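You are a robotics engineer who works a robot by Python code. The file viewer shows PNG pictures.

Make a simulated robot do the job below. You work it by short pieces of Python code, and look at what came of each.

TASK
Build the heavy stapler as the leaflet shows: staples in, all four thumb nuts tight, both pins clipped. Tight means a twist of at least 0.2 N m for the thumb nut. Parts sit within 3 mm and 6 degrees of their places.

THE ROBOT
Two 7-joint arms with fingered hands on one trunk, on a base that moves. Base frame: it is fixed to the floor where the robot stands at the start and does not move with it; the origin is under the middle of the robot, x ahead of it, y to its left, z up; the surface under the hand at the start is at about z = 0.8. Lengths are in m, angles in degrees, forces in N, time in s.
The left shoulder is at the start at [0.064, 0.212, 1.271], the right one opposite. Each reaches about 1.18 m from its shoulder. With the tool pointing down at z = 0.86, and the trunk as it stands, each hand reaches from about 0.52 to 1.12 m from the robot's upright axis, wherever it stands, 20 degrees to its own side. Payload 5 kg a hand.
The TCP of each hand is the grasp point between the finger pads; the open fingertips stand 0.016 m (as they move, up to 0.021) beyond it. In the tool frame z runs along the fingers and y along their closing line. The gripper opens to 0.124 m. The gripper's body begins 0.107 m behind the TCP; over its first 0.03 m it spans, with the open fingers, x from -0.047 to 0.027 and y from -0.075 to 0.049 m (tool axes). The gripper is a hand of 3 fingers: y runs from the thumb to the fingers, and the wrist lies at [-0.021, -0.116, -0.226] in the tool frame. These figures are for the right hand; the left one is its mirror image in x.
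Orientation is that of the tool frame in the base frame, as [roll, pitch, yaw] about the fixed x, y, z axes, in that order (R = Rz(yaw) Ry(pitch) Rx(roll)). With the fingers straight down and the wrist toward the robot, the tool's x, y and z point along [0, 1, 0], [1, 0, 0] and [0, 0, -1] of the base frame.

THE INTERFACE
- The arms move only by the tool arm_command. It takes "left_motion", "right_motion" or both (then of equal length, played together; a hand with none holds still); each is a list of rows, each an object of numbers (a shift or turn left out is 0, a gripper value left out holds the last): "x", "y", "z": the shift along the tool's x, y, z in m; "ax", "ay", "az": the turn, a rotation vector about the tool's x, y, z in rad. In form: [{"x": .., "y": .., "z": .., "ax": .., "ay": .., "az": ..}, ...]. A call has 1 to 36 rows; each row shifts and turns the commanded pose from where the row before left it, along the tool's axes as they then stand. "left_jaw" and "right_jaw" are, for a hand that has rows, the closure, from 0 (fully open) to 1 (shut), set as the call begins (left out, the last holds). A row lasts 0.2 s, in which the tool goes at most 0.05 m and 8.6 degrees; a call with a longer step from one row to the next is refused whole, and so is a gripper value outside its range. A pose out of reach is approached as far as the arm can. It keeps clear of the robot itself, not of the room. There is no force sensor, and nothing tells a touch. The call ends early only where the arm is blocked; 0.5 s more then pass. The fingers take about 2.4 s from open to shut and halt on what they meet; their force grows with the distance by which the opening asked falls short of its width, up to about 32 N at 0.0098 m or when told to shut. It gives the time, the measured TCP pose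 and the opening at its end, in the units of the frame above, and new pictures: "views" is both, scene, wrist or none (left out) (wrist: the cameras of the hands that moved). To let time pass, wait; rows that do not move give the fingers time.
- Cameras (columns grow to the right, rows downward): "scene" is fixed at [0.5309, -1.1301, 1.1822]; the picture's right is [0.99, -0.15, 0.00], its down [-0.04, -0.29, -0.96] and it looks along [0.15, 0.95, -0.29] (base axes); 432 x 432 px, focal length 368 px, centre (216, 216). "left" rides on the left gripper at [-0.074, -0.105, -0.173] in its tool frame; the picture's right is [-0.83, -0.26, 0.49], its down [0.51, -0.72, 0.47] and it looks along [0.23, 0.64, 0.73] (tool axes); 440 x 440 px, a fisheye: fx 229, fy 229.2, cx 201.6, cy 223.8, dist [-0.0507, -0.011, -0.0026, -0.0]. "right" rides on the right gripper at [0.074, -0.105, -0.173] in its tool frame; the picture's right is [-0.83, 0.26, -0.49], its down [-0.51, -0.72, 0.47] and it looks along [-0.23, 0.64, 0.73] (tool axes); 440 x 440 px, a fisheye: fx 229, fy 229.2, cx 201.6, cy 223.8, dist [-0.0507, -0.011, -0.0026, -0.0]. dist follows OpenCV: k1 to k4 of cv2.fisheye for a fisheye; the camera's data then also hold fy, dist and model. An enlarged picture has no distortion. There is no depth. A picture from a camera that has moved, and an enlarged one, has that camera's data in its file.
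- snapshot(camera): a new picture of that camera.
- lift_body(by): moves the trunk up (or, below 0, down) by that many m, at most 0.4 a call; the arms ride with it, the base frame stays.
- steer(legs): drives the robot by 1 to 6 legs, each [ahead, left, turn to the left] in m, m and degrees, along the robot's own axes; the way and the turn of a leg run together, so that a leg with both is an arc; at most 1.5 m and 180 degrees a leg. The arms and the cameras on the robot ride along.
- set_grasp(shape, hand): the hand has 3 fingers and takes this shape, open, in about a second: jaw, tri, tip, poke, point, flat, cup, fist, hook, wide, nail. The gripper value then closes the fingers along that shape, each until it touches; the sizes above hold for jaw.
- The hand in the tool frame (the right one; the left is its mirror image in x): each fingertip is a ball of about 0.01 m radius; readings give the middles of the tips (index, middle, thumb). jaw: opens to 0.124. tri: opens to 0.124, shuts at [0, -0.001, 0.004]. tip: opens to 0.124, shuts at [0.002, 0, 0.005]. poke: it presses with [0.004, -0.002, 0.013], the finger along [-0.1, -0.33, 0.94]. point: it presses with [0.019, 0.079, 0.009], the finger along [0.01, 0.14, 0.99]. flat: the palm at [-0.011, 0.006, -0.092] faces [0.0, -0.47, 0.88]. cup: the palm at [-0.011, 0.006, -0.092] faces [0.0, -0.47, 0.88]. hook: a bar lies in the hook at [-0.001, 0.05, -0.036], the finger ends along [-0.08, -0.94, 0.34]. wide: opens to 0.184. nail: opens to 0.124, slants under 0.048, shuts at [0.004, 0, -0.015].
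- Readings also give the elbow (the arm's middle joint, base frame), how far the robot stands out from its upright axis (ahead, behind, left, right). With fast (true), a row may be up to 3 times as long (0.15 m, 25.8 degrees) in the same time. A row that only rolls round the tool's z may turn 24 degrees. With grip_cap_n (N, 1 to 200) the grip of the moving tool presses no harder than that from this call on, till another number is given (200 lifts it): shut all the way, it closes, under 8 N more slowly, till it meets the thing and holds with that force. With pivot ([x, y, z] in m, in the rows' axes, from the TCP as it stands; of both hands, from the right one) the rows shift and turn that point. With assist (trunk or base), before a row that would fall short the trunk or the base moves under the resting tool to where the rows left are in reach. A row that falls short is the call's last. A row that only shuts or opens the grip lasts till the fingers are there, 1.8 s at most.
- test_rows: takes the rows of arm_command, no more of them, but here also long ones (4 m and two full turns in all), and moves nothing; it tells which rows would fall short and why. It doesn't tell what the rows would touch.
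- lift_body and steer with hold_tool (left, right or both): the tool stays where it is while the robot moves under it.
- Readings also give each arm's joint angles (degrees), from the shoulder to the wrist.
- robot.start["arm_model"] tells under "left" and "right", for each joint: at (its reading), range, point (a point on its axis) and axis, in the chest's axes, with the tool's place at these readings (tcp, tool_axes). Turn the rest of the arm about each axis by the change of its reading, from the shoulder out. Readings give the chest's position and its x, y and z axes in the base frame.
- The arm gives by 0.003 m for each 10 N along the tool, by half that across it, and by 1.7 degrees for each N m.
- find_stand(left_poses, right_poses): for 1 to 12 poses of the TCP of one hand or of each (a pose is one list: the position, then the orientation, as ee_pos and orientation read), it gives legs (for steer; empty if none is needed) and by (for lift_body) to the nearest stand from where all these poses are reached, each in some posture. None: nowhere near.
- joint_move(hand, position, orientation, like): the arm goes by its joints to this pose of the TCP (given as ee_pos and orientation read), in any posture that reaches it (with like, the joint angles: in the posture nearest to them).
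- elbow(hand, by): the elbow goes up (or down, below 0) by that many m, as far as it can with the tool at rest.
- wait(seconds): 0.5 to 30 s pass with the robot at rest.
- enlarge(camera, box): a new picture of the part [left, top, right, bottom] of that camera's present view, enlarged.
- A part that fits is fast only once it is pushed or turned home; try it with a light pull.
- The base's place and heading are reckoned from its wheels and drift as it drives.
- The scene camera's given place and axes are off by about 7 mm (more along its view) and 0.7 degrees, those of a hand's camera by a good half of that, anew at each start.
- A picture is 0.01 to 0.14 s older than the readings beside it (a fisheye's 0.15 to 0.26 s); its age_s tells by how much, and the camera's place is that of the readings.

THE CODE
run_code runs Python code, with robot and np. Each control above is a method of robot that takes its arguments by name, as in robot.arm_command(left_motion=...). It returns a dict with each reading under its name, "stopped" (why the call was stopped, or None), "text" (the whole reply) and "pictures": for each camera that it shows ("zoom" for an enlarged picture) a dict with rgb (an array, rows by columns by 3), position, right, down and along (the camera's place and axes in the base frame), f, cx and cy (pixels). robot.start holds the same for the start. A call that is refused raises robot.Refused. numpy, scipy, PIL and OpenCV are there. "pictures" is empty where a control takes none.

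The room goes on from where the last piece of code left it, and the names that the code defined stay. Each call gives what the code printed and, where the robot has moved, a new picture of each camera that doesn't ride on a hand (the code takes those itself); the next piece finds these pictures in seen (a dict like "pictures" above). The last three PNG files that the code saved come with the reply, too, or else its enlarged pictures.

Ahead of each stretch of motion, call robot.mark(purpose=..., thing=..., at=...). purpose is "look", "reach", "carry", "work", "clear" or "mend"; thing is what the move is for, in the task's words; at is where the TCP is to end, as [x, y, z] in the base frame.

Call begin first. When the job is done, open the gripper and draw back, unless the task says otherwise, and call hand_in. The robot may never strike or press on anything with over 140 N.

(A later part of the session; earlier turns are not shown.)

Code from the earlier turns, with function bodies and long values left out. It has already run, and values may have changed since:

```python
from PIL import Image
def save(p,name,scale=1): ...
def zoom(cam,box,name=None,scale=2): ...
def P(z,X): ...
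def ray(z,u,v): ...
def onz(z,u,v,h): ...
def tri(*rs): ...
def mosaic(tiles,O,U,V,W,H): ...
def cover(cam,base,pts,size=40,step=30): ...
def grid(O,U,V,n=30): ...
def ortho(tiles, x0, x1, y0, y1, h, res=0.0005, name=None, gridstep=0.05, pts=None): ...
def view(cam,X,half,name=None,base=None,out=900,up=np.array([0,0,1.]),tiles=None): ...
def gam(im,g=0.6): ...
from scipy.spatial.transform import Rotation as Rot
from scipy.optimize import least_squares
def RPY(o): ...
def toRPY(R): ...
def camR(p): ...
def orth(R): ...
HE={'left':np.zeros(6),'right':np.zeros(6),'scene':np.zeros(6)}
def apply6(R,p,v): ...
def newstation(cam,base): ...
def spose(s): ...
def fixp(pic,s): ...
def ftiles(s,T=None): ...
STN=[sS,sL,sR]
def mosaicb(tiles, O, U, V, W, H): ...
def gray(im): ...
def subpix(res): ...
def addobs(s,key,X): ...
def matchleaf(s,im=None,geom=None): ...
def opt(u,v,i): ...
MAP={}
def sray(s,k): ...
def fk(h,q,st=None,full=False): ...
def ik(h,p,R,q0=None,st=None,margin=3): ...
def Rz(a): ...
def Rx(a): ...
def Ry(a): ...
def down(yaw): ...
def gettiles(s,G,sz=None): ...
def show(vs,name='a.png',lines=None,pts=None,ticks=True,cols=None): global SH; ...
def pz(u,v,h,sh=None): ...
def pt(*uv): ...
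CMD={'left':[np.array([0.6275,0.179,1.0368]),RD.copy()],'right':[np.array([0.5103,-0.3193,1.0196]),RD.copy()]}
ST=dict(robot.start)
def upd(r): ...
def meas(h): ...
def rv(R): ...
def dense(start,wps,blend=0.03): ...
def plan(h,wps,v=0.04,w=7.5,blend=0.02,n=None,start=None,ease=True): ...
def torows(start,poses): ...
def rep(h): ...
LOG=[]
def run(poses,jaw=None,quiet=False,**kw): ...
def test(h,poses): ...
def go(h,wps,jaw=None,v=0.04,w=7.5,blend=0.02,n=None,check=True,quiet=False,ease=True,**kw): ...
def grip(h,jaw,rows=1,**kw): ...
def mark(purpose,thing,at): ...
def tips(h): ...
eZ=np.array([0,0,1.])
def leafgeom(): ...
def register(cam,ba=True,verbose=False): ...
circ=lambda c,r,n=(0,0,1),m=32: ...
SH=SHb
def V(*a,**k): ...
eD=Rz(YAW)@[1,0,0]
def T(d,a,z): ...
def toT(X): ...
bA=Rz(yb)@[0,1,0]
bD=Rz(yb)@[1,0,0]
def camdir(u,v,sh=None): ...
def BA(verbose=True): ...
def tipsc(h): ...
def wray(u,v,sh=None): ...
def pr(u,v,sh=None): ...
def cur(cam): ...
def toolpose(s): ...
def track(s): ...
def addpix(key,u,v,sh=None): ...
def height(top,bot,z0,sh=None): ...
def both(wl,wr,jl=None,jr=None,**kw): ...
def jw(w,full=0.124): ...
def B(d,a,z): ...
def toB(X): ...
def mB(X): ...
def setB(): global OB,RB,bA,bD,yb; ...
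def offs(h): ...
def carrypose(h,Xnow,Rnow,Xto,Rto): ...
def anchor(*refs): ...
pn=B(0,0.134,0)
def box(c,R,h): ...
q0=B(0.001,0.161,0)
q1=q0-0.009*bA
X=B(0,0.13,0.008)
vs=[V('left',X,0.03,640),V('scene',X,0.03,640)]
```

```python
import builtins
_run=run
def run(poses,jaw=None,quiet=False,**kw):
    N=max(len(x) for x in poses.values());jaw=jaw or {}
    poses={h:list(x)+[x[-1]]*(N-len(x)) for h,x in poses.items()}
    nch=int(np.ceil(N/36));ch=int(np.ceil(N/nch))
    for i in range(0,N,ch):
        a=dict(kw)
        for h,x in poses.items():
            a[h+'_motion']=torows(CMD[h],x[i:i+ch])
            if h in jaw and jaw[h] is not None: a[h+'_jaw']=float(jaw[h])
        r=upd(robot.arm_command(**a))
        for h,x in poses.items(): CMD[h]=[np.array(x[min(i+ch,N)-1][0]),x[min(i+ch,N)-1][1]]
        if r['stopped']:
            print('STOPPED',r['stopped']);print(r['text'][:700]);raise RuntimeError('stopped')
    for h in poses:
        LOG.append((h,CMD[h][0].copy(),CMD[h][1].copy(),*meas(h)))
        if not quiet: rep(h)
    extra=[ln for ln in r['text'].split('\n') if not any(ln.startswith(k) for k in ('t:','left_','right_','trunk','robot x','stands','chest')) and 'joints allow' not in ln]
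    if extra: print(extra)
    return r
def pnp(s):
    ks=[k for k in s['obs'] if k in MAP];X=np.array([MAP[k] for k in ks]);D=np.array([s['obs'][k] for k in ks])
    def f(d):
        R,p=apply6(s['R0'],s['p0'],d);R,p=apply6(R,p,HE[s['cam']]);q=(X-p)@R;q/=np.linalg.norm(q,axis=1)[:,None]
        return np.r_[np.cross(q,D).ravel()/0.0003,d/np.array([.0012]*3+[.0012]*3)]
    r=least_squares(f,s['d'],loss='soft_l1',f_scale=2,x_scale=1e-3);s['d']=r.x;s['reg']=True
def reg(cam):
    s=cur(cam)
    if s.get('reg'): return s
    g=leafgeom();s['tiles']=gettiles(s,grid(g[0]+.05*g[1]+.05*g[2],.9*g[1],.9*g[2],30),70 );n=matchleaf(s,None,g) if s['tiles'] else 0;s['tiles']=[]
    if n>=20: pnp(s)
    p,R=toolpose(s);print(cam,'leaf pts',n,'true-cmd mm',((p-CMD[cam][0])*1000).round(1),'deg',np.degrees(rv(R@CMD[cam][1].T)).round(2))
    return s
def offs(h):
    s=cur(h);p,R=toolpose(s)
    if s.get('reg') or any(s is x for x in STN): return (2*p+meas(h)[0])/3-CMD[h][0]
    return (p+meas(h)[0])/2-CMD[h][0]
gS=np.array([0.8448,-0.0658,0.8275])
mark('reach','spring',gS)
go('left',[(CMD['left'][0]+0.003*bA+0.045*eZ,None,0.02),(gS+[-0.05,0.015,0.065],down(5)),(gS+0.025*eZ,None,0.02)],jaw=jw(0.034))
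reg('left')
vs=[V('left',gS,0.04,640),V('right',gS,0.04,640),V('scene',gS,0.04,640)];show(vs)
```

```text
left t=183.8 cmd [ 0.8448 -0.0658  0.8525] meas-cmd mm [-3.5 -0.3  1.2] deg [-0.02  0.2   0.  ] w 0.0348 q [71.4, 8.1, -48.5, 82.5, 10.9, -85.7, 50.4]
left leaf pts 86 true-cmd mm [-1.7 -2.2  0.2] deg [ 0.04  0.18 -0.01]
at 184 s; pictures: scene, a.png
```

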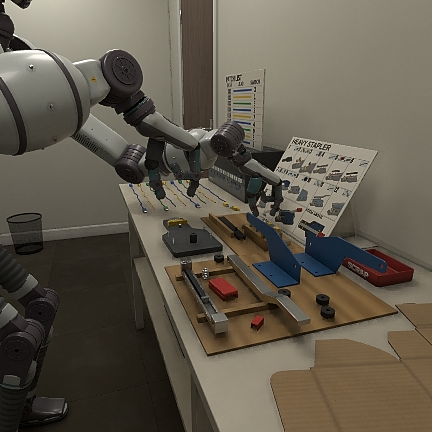

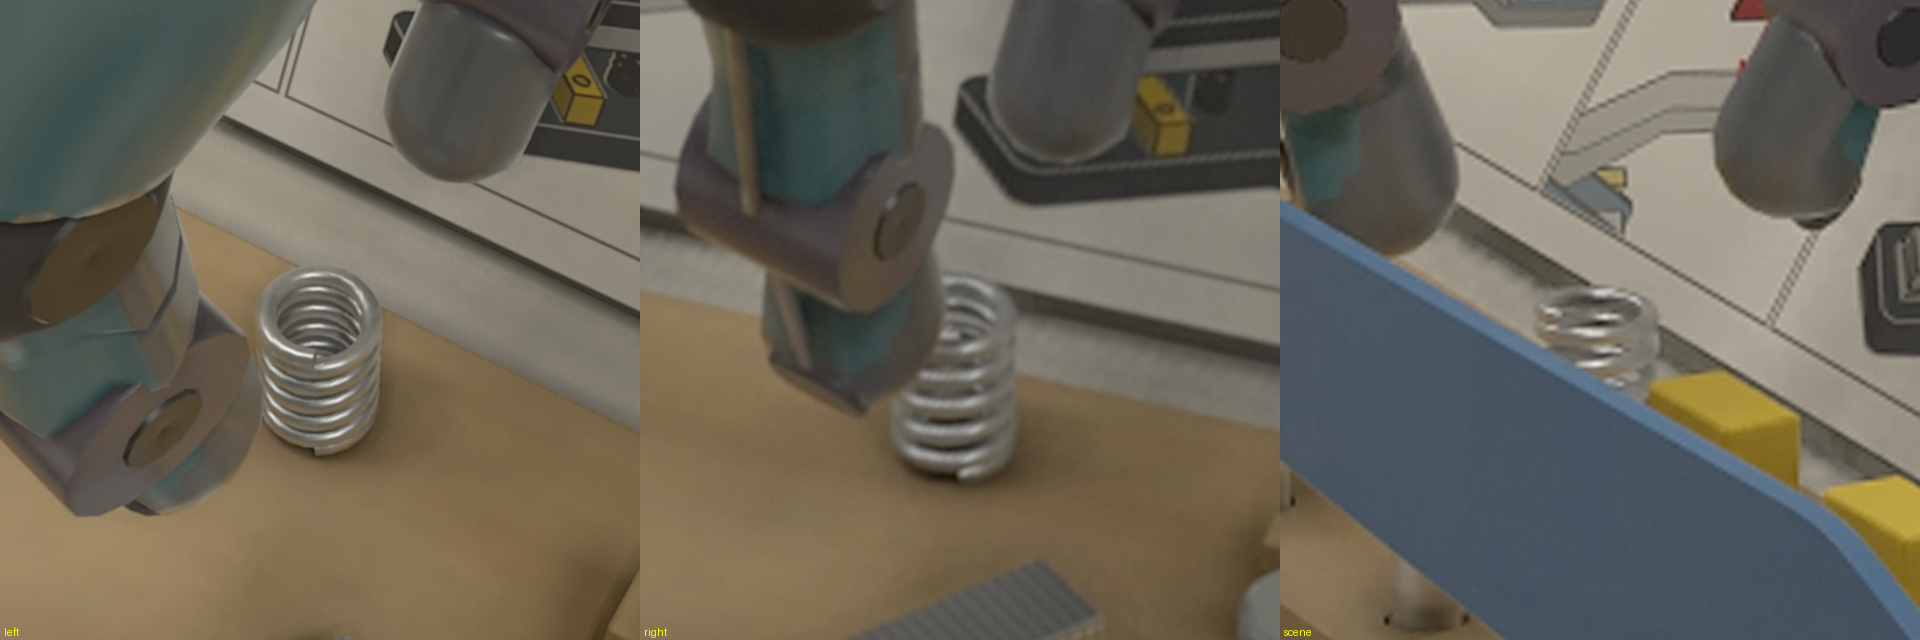

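```python
it=pt((457,110),(1060,95),(1785,150));st_=pt((319,317),(1597,310));print(it,st_,ST['left_fingertips'],tipsc('left')[0],offs('left'))
of=it[0]-tipsc('left')[0];print(of)
of=(of+offs('left'))/2
g=np.r_[st_[0][:2],st_[0][2]-0.0065]-CMD['left'][1]@[-0.0008,-0.0005,0.0045]-of;print(g)
go('left',[(g+0.015*eZ,None),(g,None)],v=0.008,blend=0.003)
grip('left',1,grip_cap_n=10);print(ST['left_fingertips'])
mark('carry','spring',B(0,0.065,0.02))
go('left',[(g+0.03*eZ,None)],v=0.015)
vs=[V('left',g+0.025*eZ,0.03,640),V('scene',g+0.025*eZ,0.03,640)];show(vs)
```

```text
(array([ 0.8685, -0.0667,  0.8479]), [0.0003, 0.0003, 0.0001]) (array([ 0.8443, -0.066 ,  0.8289]), [0.0, 0.0]) [[-0.0001, 0.0262, 0.0047], [0.0134, -0.0051, -0.0568], [-0.0008, -0.0282, 0.003]] [ 0.8709 -0.0636  0.8478] [-0.0023 -0.0016  0.0005]
[-0.0024 -0.0031  0.0001]
[ 0.8471 -0.0629  0.8266]
left t=185.2 cmd [ 0.8471 -0.0629  0.8266] meas-cmd mm [-0.9  0.3  0.8] deg [-0.02  0.2   0.1 ] w 0.0348 q [70.2, 8.1, -48.7, 80.8, 10.1, -83.0, 50.4]
left t=187.1 cmd [ 0.8471 -0.0629  0.8266] meas-cmd mm [-0.8  0.3  1.1] deg [-0.01  0.1   0.1 ] w 0.0141 q [70.2, 8.2, -48.7, 80.8, 10.1, -83.0, 50.4]
[[-0.0027, 0.0145, 0.0048], [0.0124, -0.005, -0.0641], [0.0006, -0.0156, 0.003]]
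left t=188.3 cmd [ 0.8471 -0.0629  0.8566] meas-cmd mm [-1.1 -0.9  0.8] deg [-0.01  0.1  -0.  ] w 0.0118 q [71.5, 7.9, -47.7, 82.5, 10.8, -85.8, 49.7]
at 188 s; pictures: scene, a.png
```

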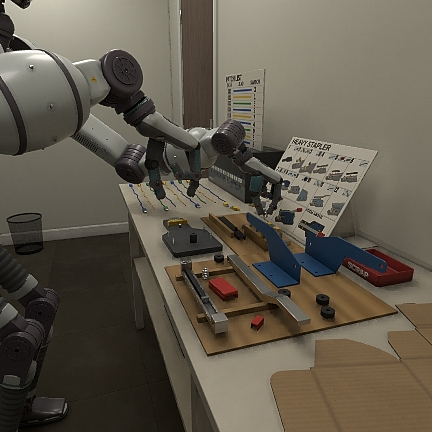

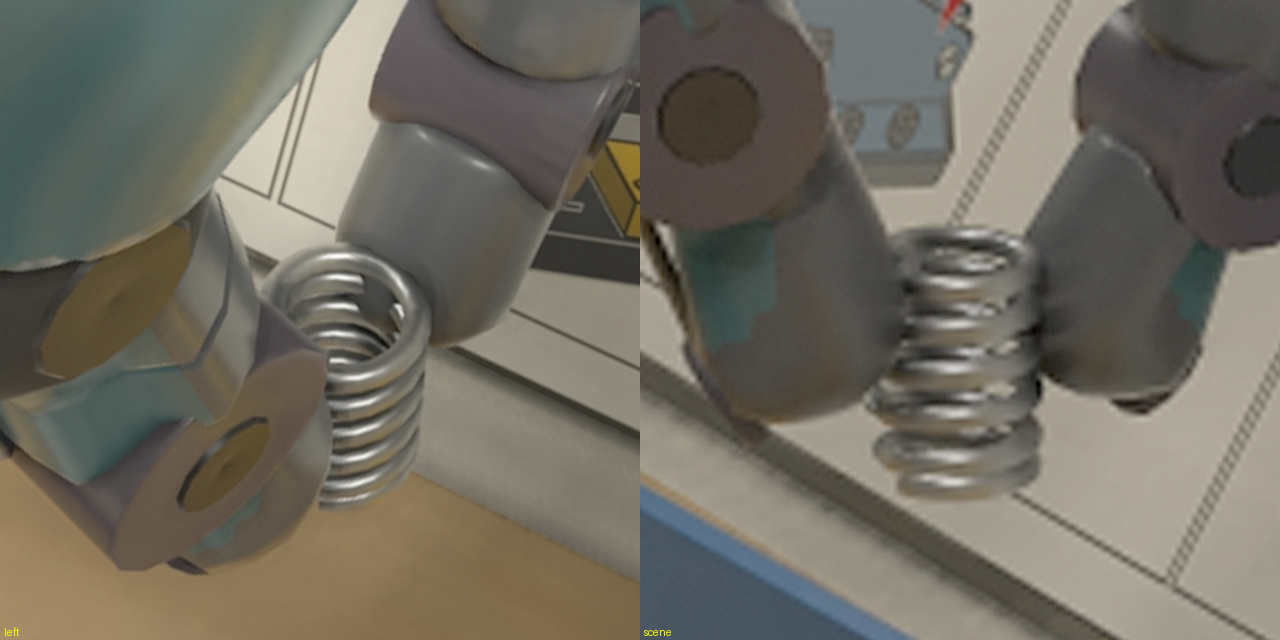

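```python
t_=pt((345,320),(961,255));print(t_)
pp,RR=carrypose('left',t_[0],np.eye(3),B(0,0.065,0.011+0.004+0.0225),Rz(0))
go('left',[(CMD['left'][0]+[-0.03,0,0.02],None),(pp+0.02*eZ,RR),(pp,None,0.012)],blend=0.01)
X=B(0,0.065,0.02);vs=[V('left',X,0.028,640),V('scene',X,0.028,640),V('right',X,0.028,640)]
def cyl(c,r,h,n=(0,0,1)):
    n=np.asarray(n,float);return [circ(np.asarray(c),r,n),circ(np.asarray(c)+n*h,r,n)]
show(vs,lines=cyl(B(0,0.065,0),0.0044,0.009)+cyl(B(0,0.065,0.016),0.0078,0.0215))
```

```text
(array([ 0.8451, -0.0683,  0.8593]), [0.0007, 0.0007])
left t=190.7 cmd [ 0.5794 -0.0707  0.8531] meas-cmd mm [-0.5 -1.6  1.7] deg [-0.01  0.1   0.1 ] w 0.0118 q [55.2, 15.2, -55.9, 120.8, 1.8, -107.3, 61.6]
at 191 s; pictures: scene, a.png
```

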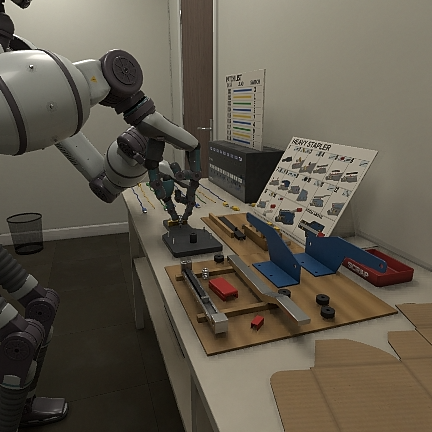

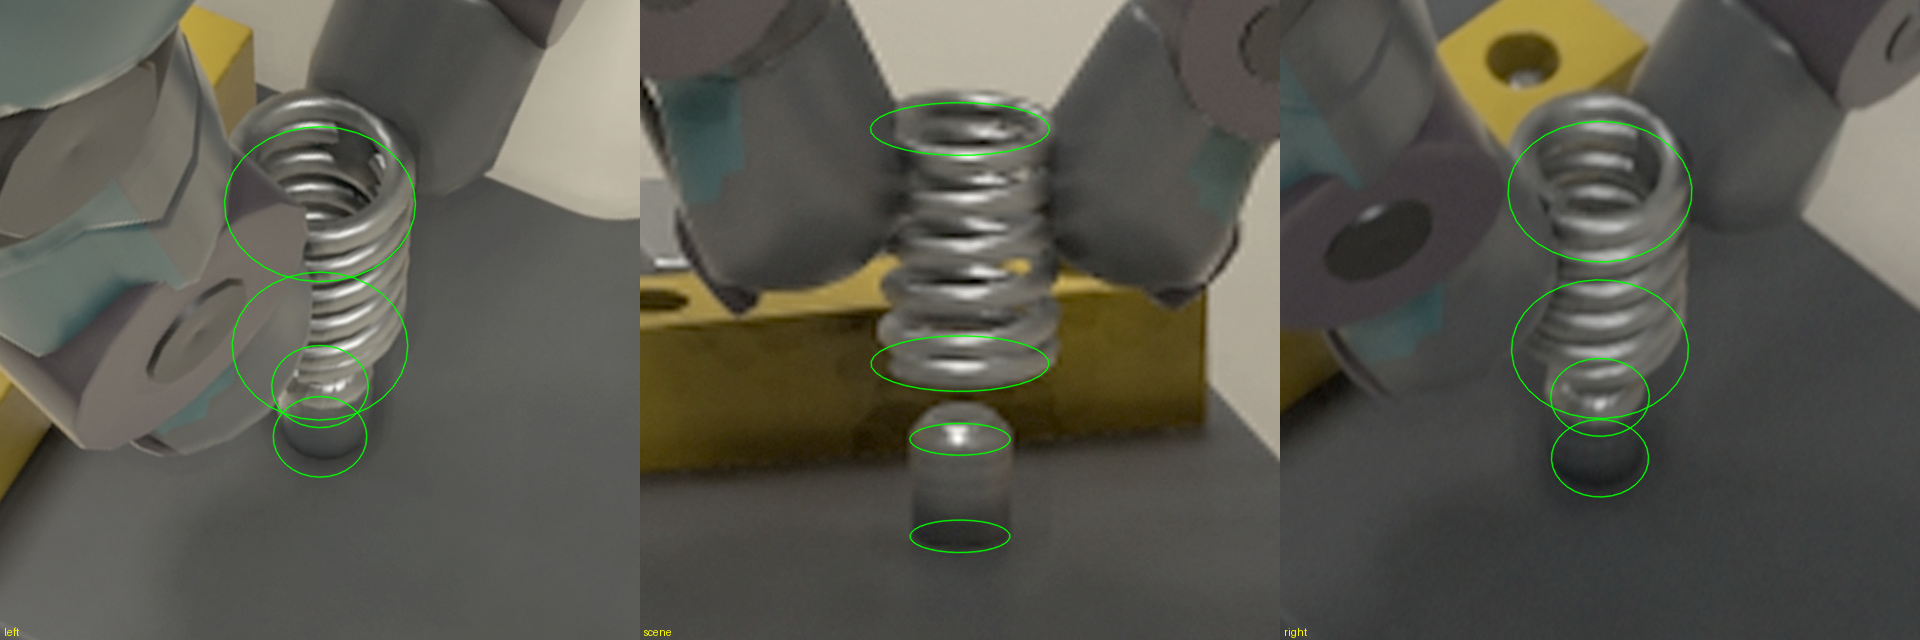

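```python
anchor((B(0,0.065,0),(326,421),(961,534),(1601,449)))
t_=pt((319,166),(972,118),(1598,163));b_=pt((322,308),(968,362),(1603,322));print(mB(t_[0]),t_[1],mB(b_[0]),b_[1])
e=toB(b_[0])-[0,0.065,0];e2=toB(t_[0])-[0,0.065,0]
dxy=-(0.7*e+0.3*e2);dxy[2]=0;p0=CMD['left'][0]+RB@dxy
mark('carry','spring',p0-0.0155*eZ)
go('left',[(p0-0.002*eZ,None),(p0-0.0155*eZ,None)],v=0.004,blend=0)
X=B(0,0.065,0.012);vs=[V('left',X,0.028,640),V('scene',X,0.028,640)]
show(vs,lines=cyl(B(0,0.065,0.001),0.0078,0.0215))
```

```text
left shift [-1.3 -0.3 -0.7]
scene shift [-0.1 -0.1 -0.2]
right shift [-0.4 -0.5 -0.5]
[ 1.3 66.4 37.9] [0.0001, 0.0002, 0.0002] [ 1.5 66.4 15.8] [0.0004, 0.0005, 0.0001]
left t=192.3 cmd [ 0.5783 -0.0724  0.8376] meas-cmd mm [-2.4  0.9  0.4] deg [-0.01  0.1  -0.  ] w 0.0118 q [54.2, 15.5, -56.4, 120.0, 0.9, -105.7, 62.0]
at 192 s; pictures: scene, a.png
```

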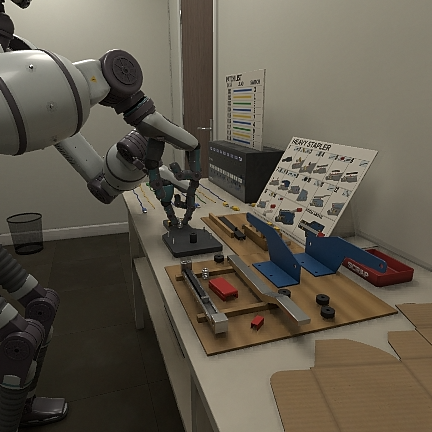

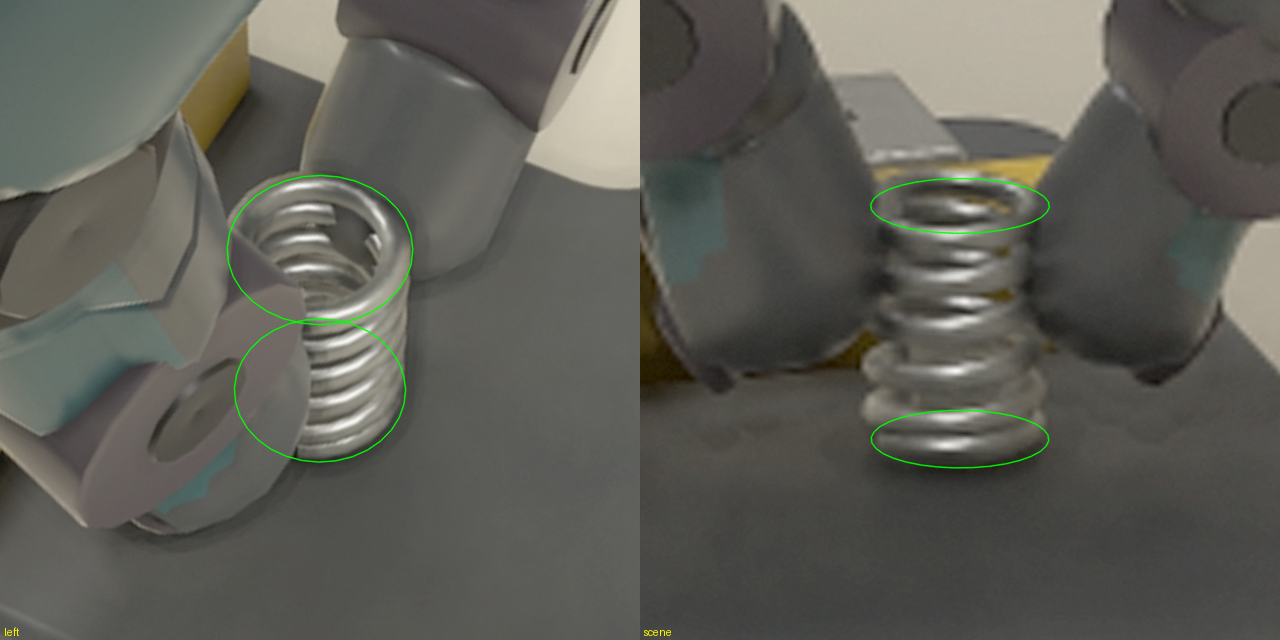

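```python
grip('left',jw(0.034),quiet=True)
hl=np.array([0.70,0.06,0.93])
mark('clear','spring',hl)
go('left',[(CMD['left'][0]+0.035*eZ,None,0.02),(hl,down(0))])
s=reg('left');g=leafgeom()
O_=g[0]+g[1]*0.50+g[2]*0.17;U_=g[1]*0.46;V_=g[2]*0.22
Tt=gettiles(s,grid(O_,U_,V_,20),44);Image.fromarray(gam(mosaicb(ftiles(s,Tt),O_,U_,V_,1900,655),.8)).save('a.png')
vs=[V('scene',[0.585,-0.44,0.825],0.04,640),V('scene',[0.60,-0.54,0.825],0.04,640),V('scene',[0.615,-0.62,0.825],0.04,640)];show(vs,'b.png');SHm=SH
s=reg('right');vs=[V('right',[0.60,-0.52,0.825],0.13,900,up=eD)];show(vs,'c.png')
```

```text
left t=196.2 cmd [0.7  0.06 0.93] meas-cmd mm [-1.9 -0.6  1.2] deg [-0.   0.   0.1] w 0.0338 q [62.5, 25.3, -41.0, 116.3, 19.8, -99.4, 47.0]
left leaf pts 113 true-cmd mm [-1.5 -1.4  0.4] deg [0.1  0.33 0.11]
right leaf pts 115 true-cmd mm [-0.9 -0.7 -1.4] deg [ 0.08 -0.08 -0.04]
at 196 s; pictures: scene, a.png, b.png, c.png
```

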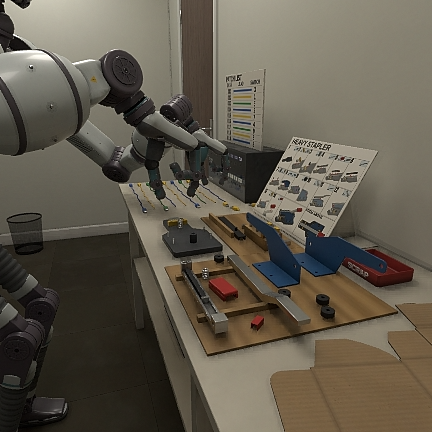

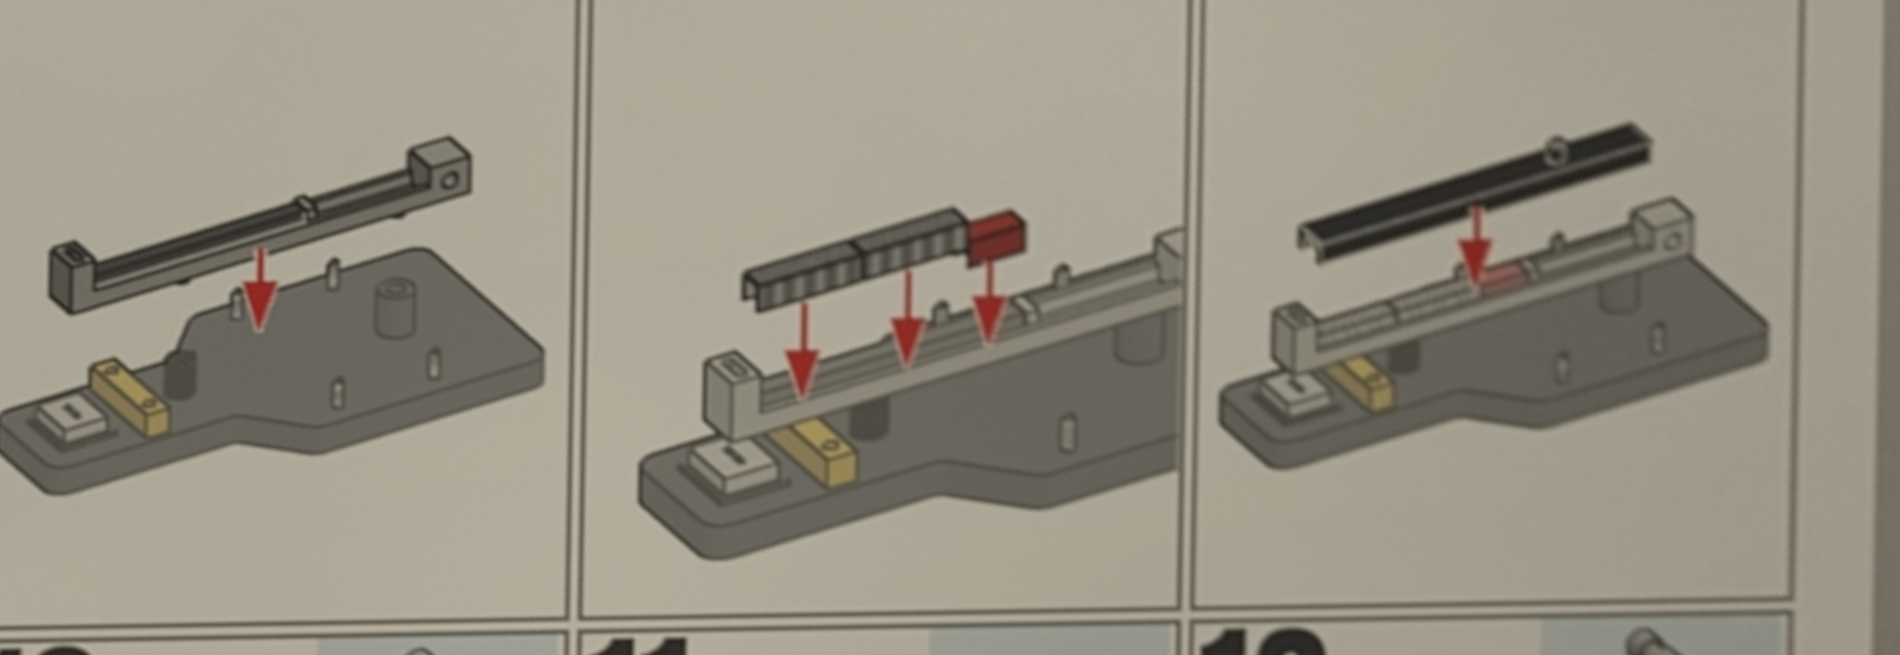

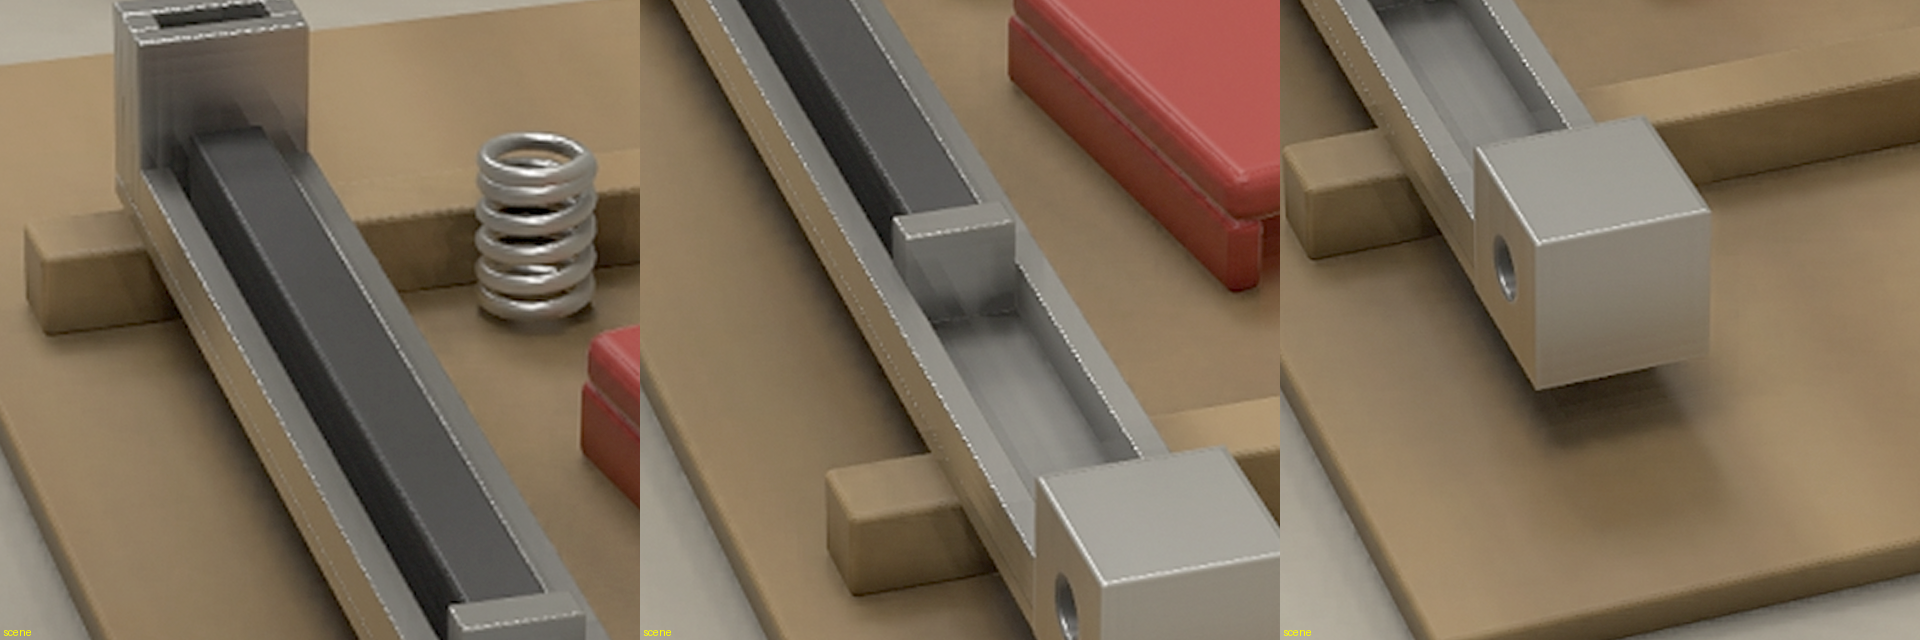

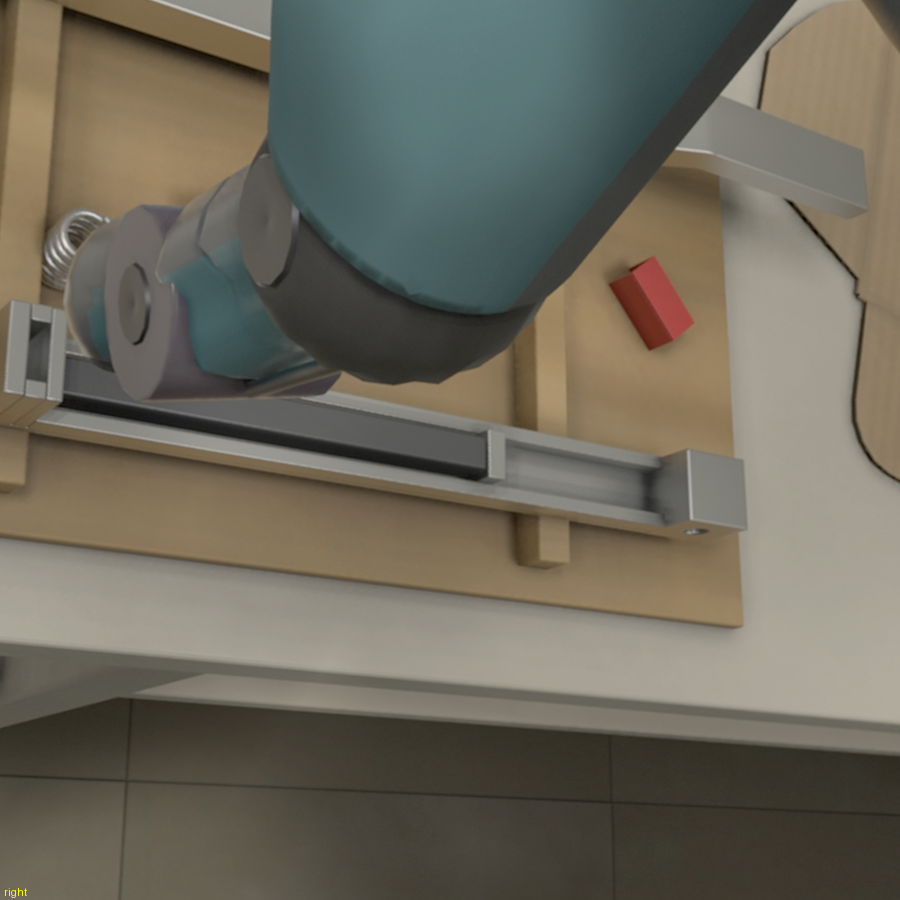

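```python
SHr=SH
def pt2(*a): return tri(*[pr(u,v,sh) for (u,v),sh in a])
M={'nose_rn':((137,42),(63,401)),'nose_rf':((308,27),(66,309)),'stop_rn':((905,237),(504,480)),'stop_rf':((1015,222),(503,431)),'stop_fn':((892,215),(489,477)),
'rb_rn':((1537,245),(747,529)),'rb_rf':((1711,210),(744,460)),'rb_fn':((1474,148),(690,520)),'rb_ff':((1648,117),(689,449)),'hole':((1506,268),(695,531))}
MG={}
for k,(a,b) in M.items(): X,e=pt2((a,SHm),(b,SHr));MG[k]=X;print(k,X,e)
nr=(MG['nose_rn']+MG['nose_rf'])/2;rr=(MG['rb_rn']+MG['rb_rf'])/2;dv=nr-rr;ym=np.degrees(np.arctan2(dv[1],dv[0]))-90;RM=Rz(ym)
zb=MG['rb_rn'][2]+height((1537,389),(1537,245),MG['rb_rn'][2],SHm)[0];OM=np.r_[rr[:2],zb];print(ym,OM)
mM=lambda X:((np.asarray(X)-OM)@RM*1000).round(1)
for k in MG: print(k,mM(MG[k]))
zt=MG['nose_rn'][2];print('nose front',mM(pz(3,393,zt,SHr)),mM(pz(10,301,zt,SHr)),'slot',mM(pz(26,379,zt,SHr)),mM(pz(51,323,zt,SHr)))
def onplane(u,v,p0,n,sh=None):
    o,d=pr(u,v,sh);return o+d*((p0-o)@n)/(d@n)
for nm,uv in dict(wall_top_n=(143,170),wall_top_f=(308,150),rail_n=(193,135),rail_f=(262,127)).items(): print(nm,mM(onplane(*uv,nr,RM[:,1],SHm)))
for nm,uv in dict(wall_in_f=(1016,262),floor_f=(1018,312)).items(): print(nm,mM(onplane(*uv,MG['stop_rn'],RM[:,1],SHm)))
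```

```text
nose_rn [ 0.5644 -0.4016  0.8465] [0.0001, 0.0001]
nose_rf [ 0.5868 -0.3968  0.8456] [0.0001, 0.0001]
stop_rn [ 0.5936 -0.5341  0.8339] [0.0002, 0.0002]
stop_rf [ 0.6079 -0.5314  0.8337] [0.0, 0.0]
stop_fn [ 0.5926 -0.5288  0.8342] [0.0001, 0.0001]
rb_rn [ 0.6065 -0.6237  0.8395] [0.0001, 0.0001]
rb_rf [ 0.6288 -0.6197  0.8397] [0.0001, 0.0001]
rb_fn [ 0.6019 -0.6002  0.8393] [0.0001, 0.0001]
rb_ff [ 0.6246 -0.5968  0.8395] [0.0003, 0.0003]
hole [ 0.6042 -0.6119  0.8286] [0.0001, 0.0001]
10.715653566889003 [ 0.6177 -0.6217  0.8179]
nose_rn [-11.5 226.2  28.5]
nose_rf [ 11.5 226.7  27.7]
stop_rn [-7.4 90.5 16. ]
stop_rf [ 7.2 90.6 15.8]
stop_fn [-7.4 96.  16.2]
rb_rn [-11.3   0.1  21.5]
rb_rf [11.3 -0.1 21.8]
rb_fn [-11.5  24.1  21.4]
rb_ff [11.4 23.2 21.6]
hole [-11.4  12.1  10.7]
nose front [-12.  240.2  28.5] [ 10.4 240.4  28.5] slot [ -7.7 235.2  28.5] [  7.1 230.3  28.5]
wall_top_n [-10.9 226.4  10. ]
wall_top_f [ 11.3 226.4  10.2]
rail_n [ -4.2 226.4  14.2]
rail_f [  5.1 226.4  14.2]
wall_in_f [ 7.4 90.5 10. ]
floor_f [ 7.7 90.5  2.6]
at 196 s; pictures: none, as the robot has not moved
```

```python
print('red grip near edge',mM(pz(1010,80,0.8068,SHm)),mM(pz(1228,290,0.8068,SHm)))
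Mp=lambda d,a,z:OM+RM@np.array([d,a,z])
gM=Mp(0,0.122,0.0083)
mark('reach','magazine',gM)
upd(robot.set_grasp(shape='jaw',hand='right'))
go('right',[(gM+0.07*eZ,down(ym)),(gM+0.028*eZ,None,0.02)],jaw=jw(0.036),n=10,grip_cap_n=25)
print(ST['right_fingertips'])
reg('right');X=gM+0.01*eZ
vs=[V('right',X,0.06,800),V('scene',X,0.06,800)];show(vs,lines=[circ(t,0.009,t-vs[1]['position']) for t in tipsc('right')])
```

```text
red grip near edge [ 33.2 174.5 -11.1] [ 43.1 109.9 -11.1]
right t=200.1 cmd [ 0.595  -0.5018  0.8542] meas-cmd mm [-1.1 -0.8 -0.9] deg [ 0.22 -0.06 -0.02] w 0.0355 q [10.5, 66.5, 6.9, 112.9, 60.5, -54.9, 9.2]
[[0.0093, 0.0261, 0.0049], [-0.0166, 0.0271, 0.0053], [0.0006, -0.0269, 0.0039]]
right leaf pts 103 true-cmd mm [-1.3 -1.   0.7] deg [ 0.23 -0.11 -0.02]
at 200 s; pictures: scene, a.png
```

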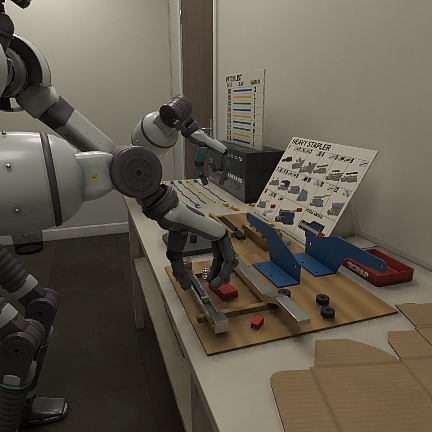

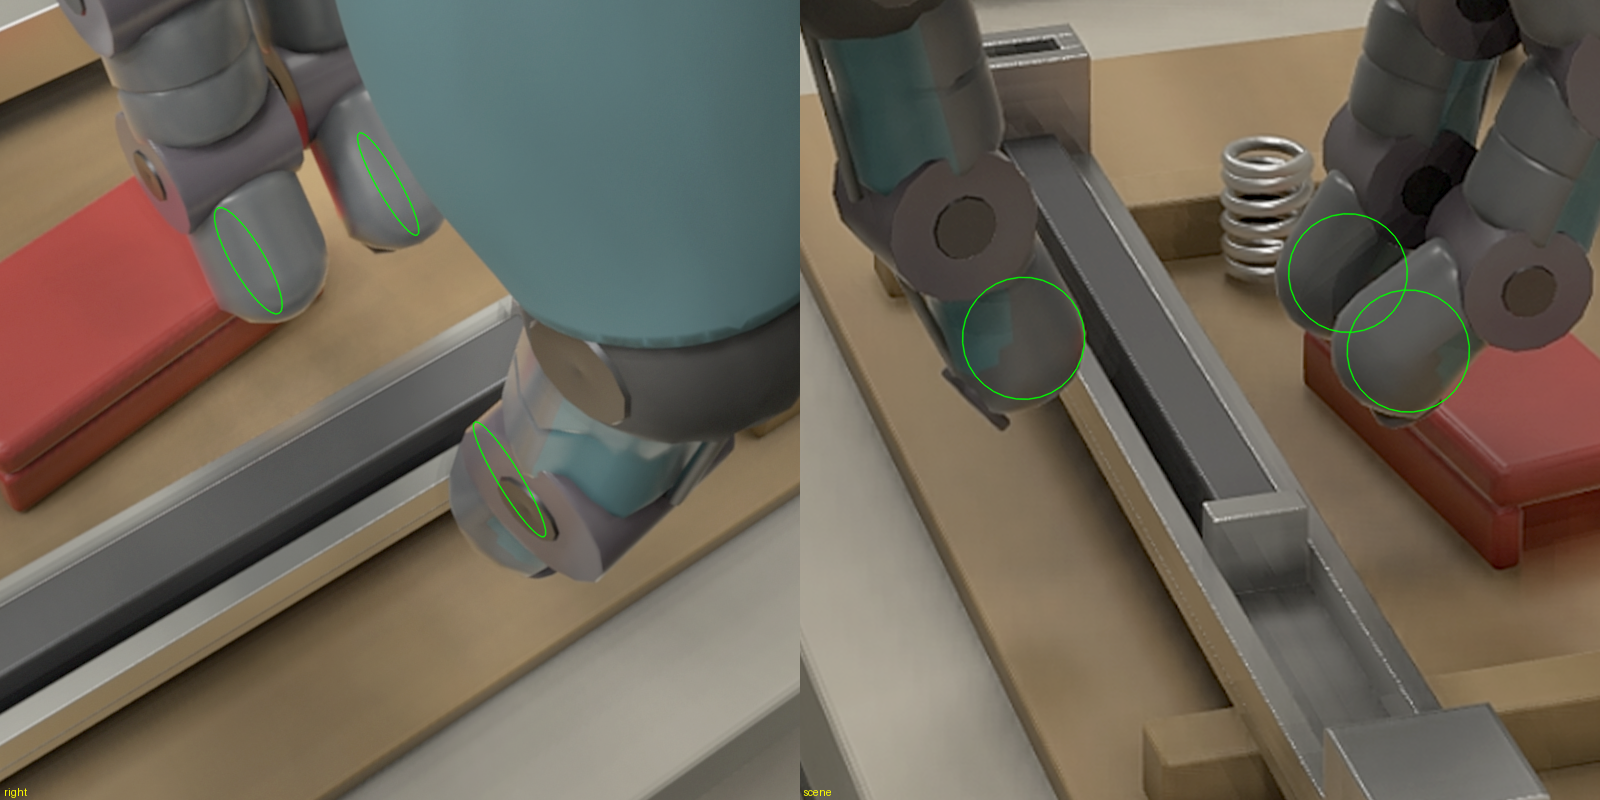

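```python
g=gM+[0.001,0.001,0.0003]
go('right',[(g,None)],v=0.008)
grip('right',1,grip_cap_n=25);print(ST['right_fingertips'])
mark('carry','magazine',B(0,0.019,0.0323))
go('right',[(g+0.02*eZ,None,0.008),(g+0.045*eZ,None,0.015)])
print(ST['right_fingertips'])
vs=[V('scene',Mp(0,0.22,0.055),0.04,640),V('scene',Mp(0,0.03,0.05),0.04,640),V('right',Mp(0,0.19,0.05),0.06,640)];show(vs)
```

```text
right t=201.4 cmd [ 0.596  -0.5008  0.8265] meas-cmd mm [-0.6 -0.9  0.6] deg [ 0.15 -0.28 -0.02] w 0.0364 q [11.2, 64.8, 4.4, 111.4, 58.6, -53.1, 8.5]
right t=202.7 cmd [ 0.596  -0.5008  0.8265] meas-cmd mm [-1.8 -0.7 -0.3] deg [ 0.07 -0.39 -0.02] w 0.0211 q [11.0, 64.7, 4.5, 111.4, 58.4, -53.0, 8.5]
[[0.0075, 0.0173, 0.0051], [-0.0144, 0.0185, 0.0037], [0.0, -0.0204, 0.0031]]
right t=204.5 cmd [ 0.596  -0.5008  0.8715] meas-cmd mm [-0.5 -1.4 -0.3] deg [ 0.12 -0.08 -0.12] w 0.0187 q [10.3, 67.5, 8.2, 113.8, 61.5, -56.0, 9.9]
[[0.0089, 0.0182, 0.0053], [-0.0157, 0.0186, 0.0038], [0.0, -0.0204, 0.0031]]
at 204 s; pictures: scene, a.png
```

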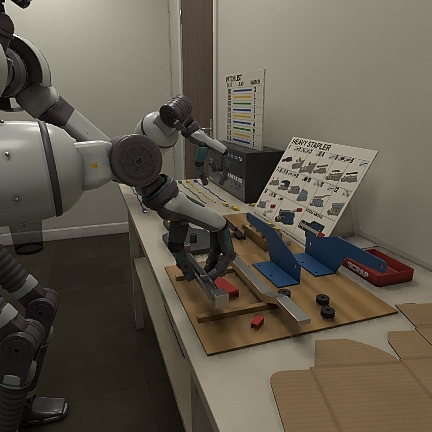

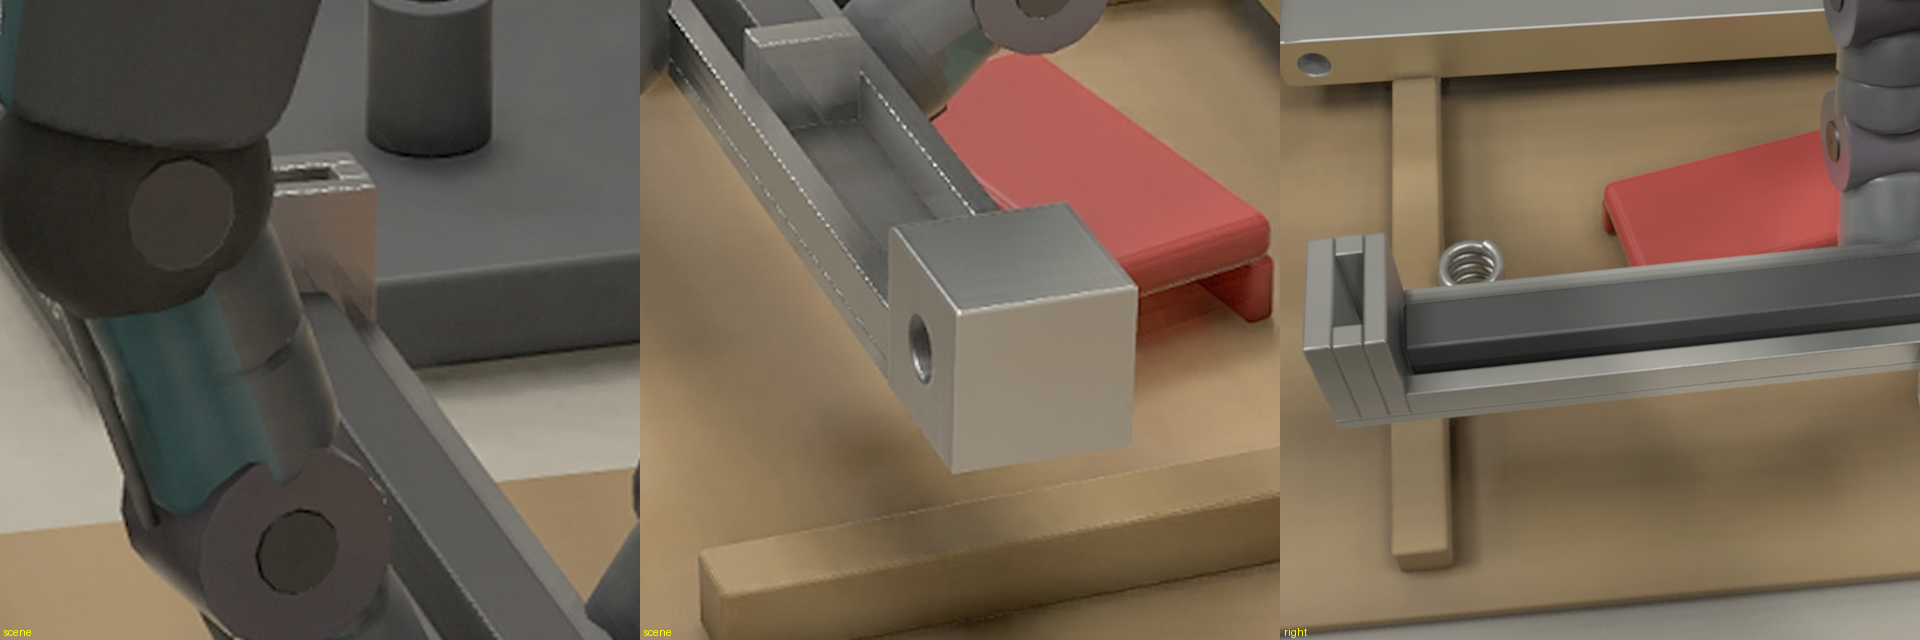

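```python
def fit(obs,R0,p0,prior=(0.3,0.05),verbose=True):
    rs=[pr(*o[1]) if len(o)==2 else pr(*o[1],o[2]) for o in obs];Xl=np.array([o[0] for o in obs],float)/1000
    O=np.array([r[0] for r in rs]);D=np.array([r[1] for r in rs]);c=Xl.mean(0)
    def pose(x):
        R=R0@Rot.from_rotvec(x[:3]).as_matrix();return R,p0+R0@c+x[3:]-R@c
    def f(x):
        R,p=pose(x);return np.r_[np.cross(Xl@R.T+p-O,D).ravel()/0.0003,x[:3]/prior[0],x[3:]/prior[1]]
    r=least_squares(f,np.zeros(6),loss='soft_l1',f_scale=2,x_scale=1e-2);R,p=pose(r.x)
    if verbose: print('res mm',(np.linalg.norm(f(r.x)[:-6].reshape(-1,3),axis=1)*0.3).round(1))
    return R,p
def inB(R,p,name=''): print(name,'in B: pos',mB(p),'rot deg (about d,a,z)',np.degrees(rv(RB.T@R)).round(2))
W=11.4
MP=dict(rb_rn=(-W,0,21.6),rb_rf=(W,0,21.6),rb_fn=(-W,23.8,21.6),rb_ff=(W,23.8,21.6),rb_rn0=(-W,0,0),rb_rf0=(W,0,0),n_rf=(W,226.4,28),n_rn=(-W,226.4,28),n_ff=(W,240.3,28),n_fn=(-W,240.3,28),n_fn0=(-W,240.3,0),hole=(-W,12,10.8),st_rn=(-7.3,90.5,16),st_rf=(7.3,90.5,16))
R_,p_=fit([(MP[k],uv) for k,uv in (('rb_rn',(958,314)),('rb_rf',(1137,286)),('rb_fn',(889,228)),('rb_ff',(1068,202)),('rb_rn0',(953,472)),('n_rf',(377,187)),('n_ff',(1309,241)),('n_rf',(1385,234)),('n_rn',(1387,344)),('n_fn',(1303,350)),('n_fn0',(1337,425)))],RM,OM+0.045*eZ)
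inB(R_,p_);print((p_-OM)*1000)
pp,RR=carrypose('right',p_,R_,B(0,-0.1027,0.024+0.016),RB)
go('right',[(CMD['right'][0]+[0,0.04,0.02],None),(pp+0.02*eZ-0.03*bA,RR),(pp,None,0.01)],v=0.035,blend=0.015)
reg('right');reg('left')
def magl(R,p):
    f=lambda a,b,c,d,e,g:box(p+R@(np.array([a+b,c+d,e+g])/2000),R,np.array([b-a,d-c,g-e])/2000)
    return f(-W,W,0,23.8,0,21.6)+f(-W,W,226.4,240.3,0,28)+f(-W,W,23.8,226.4,0,10)
vs=[V('scene',B(0,-0.075,0.035),0.04,640),V('scene',B(0,0.08,0.035),0.045,640),V('right',B(0,0.10,0.035),0.05,640),V('left',B(0,0.10,0.035),0.05,640),V('left',B(0,-0.07,0.035),0.05,640),V('right',B(0,-0.07,0.035),0.05,640)];show(vs)
```

```text
res mm [0.2 0.  0.2 0.2 0.2 0.5 0.4 0.3 0.1 0.3 0.8]
 in B: pos [ -80.9 -476.3   46.7] rot deg (about d,a,z) [-1.31  1.26 -1.4 ]
[ 0.278  -0.2107 46.9866]
right t=207.9 cmd [ 0.5893 -0.1193  0.8678] meas-cmd mm [-0.8 -0.2  1.1] deg [-0.14  0.   -0.33] w 0.0189 q [43.5, 36.6, -33.0, 130.4, 23.4, -87.4, 37.5]
right leaf pts 105 true-cmd mm [ 0.7 -2.1  2.3] deg [-0.11  0.01 -0.33]
left leaf pts 113 true-cmd mm [-1.1 -1.3  0.6] deg [-0.   -0.1   0.06]
at 208 s; pictures: scene, a.png
```

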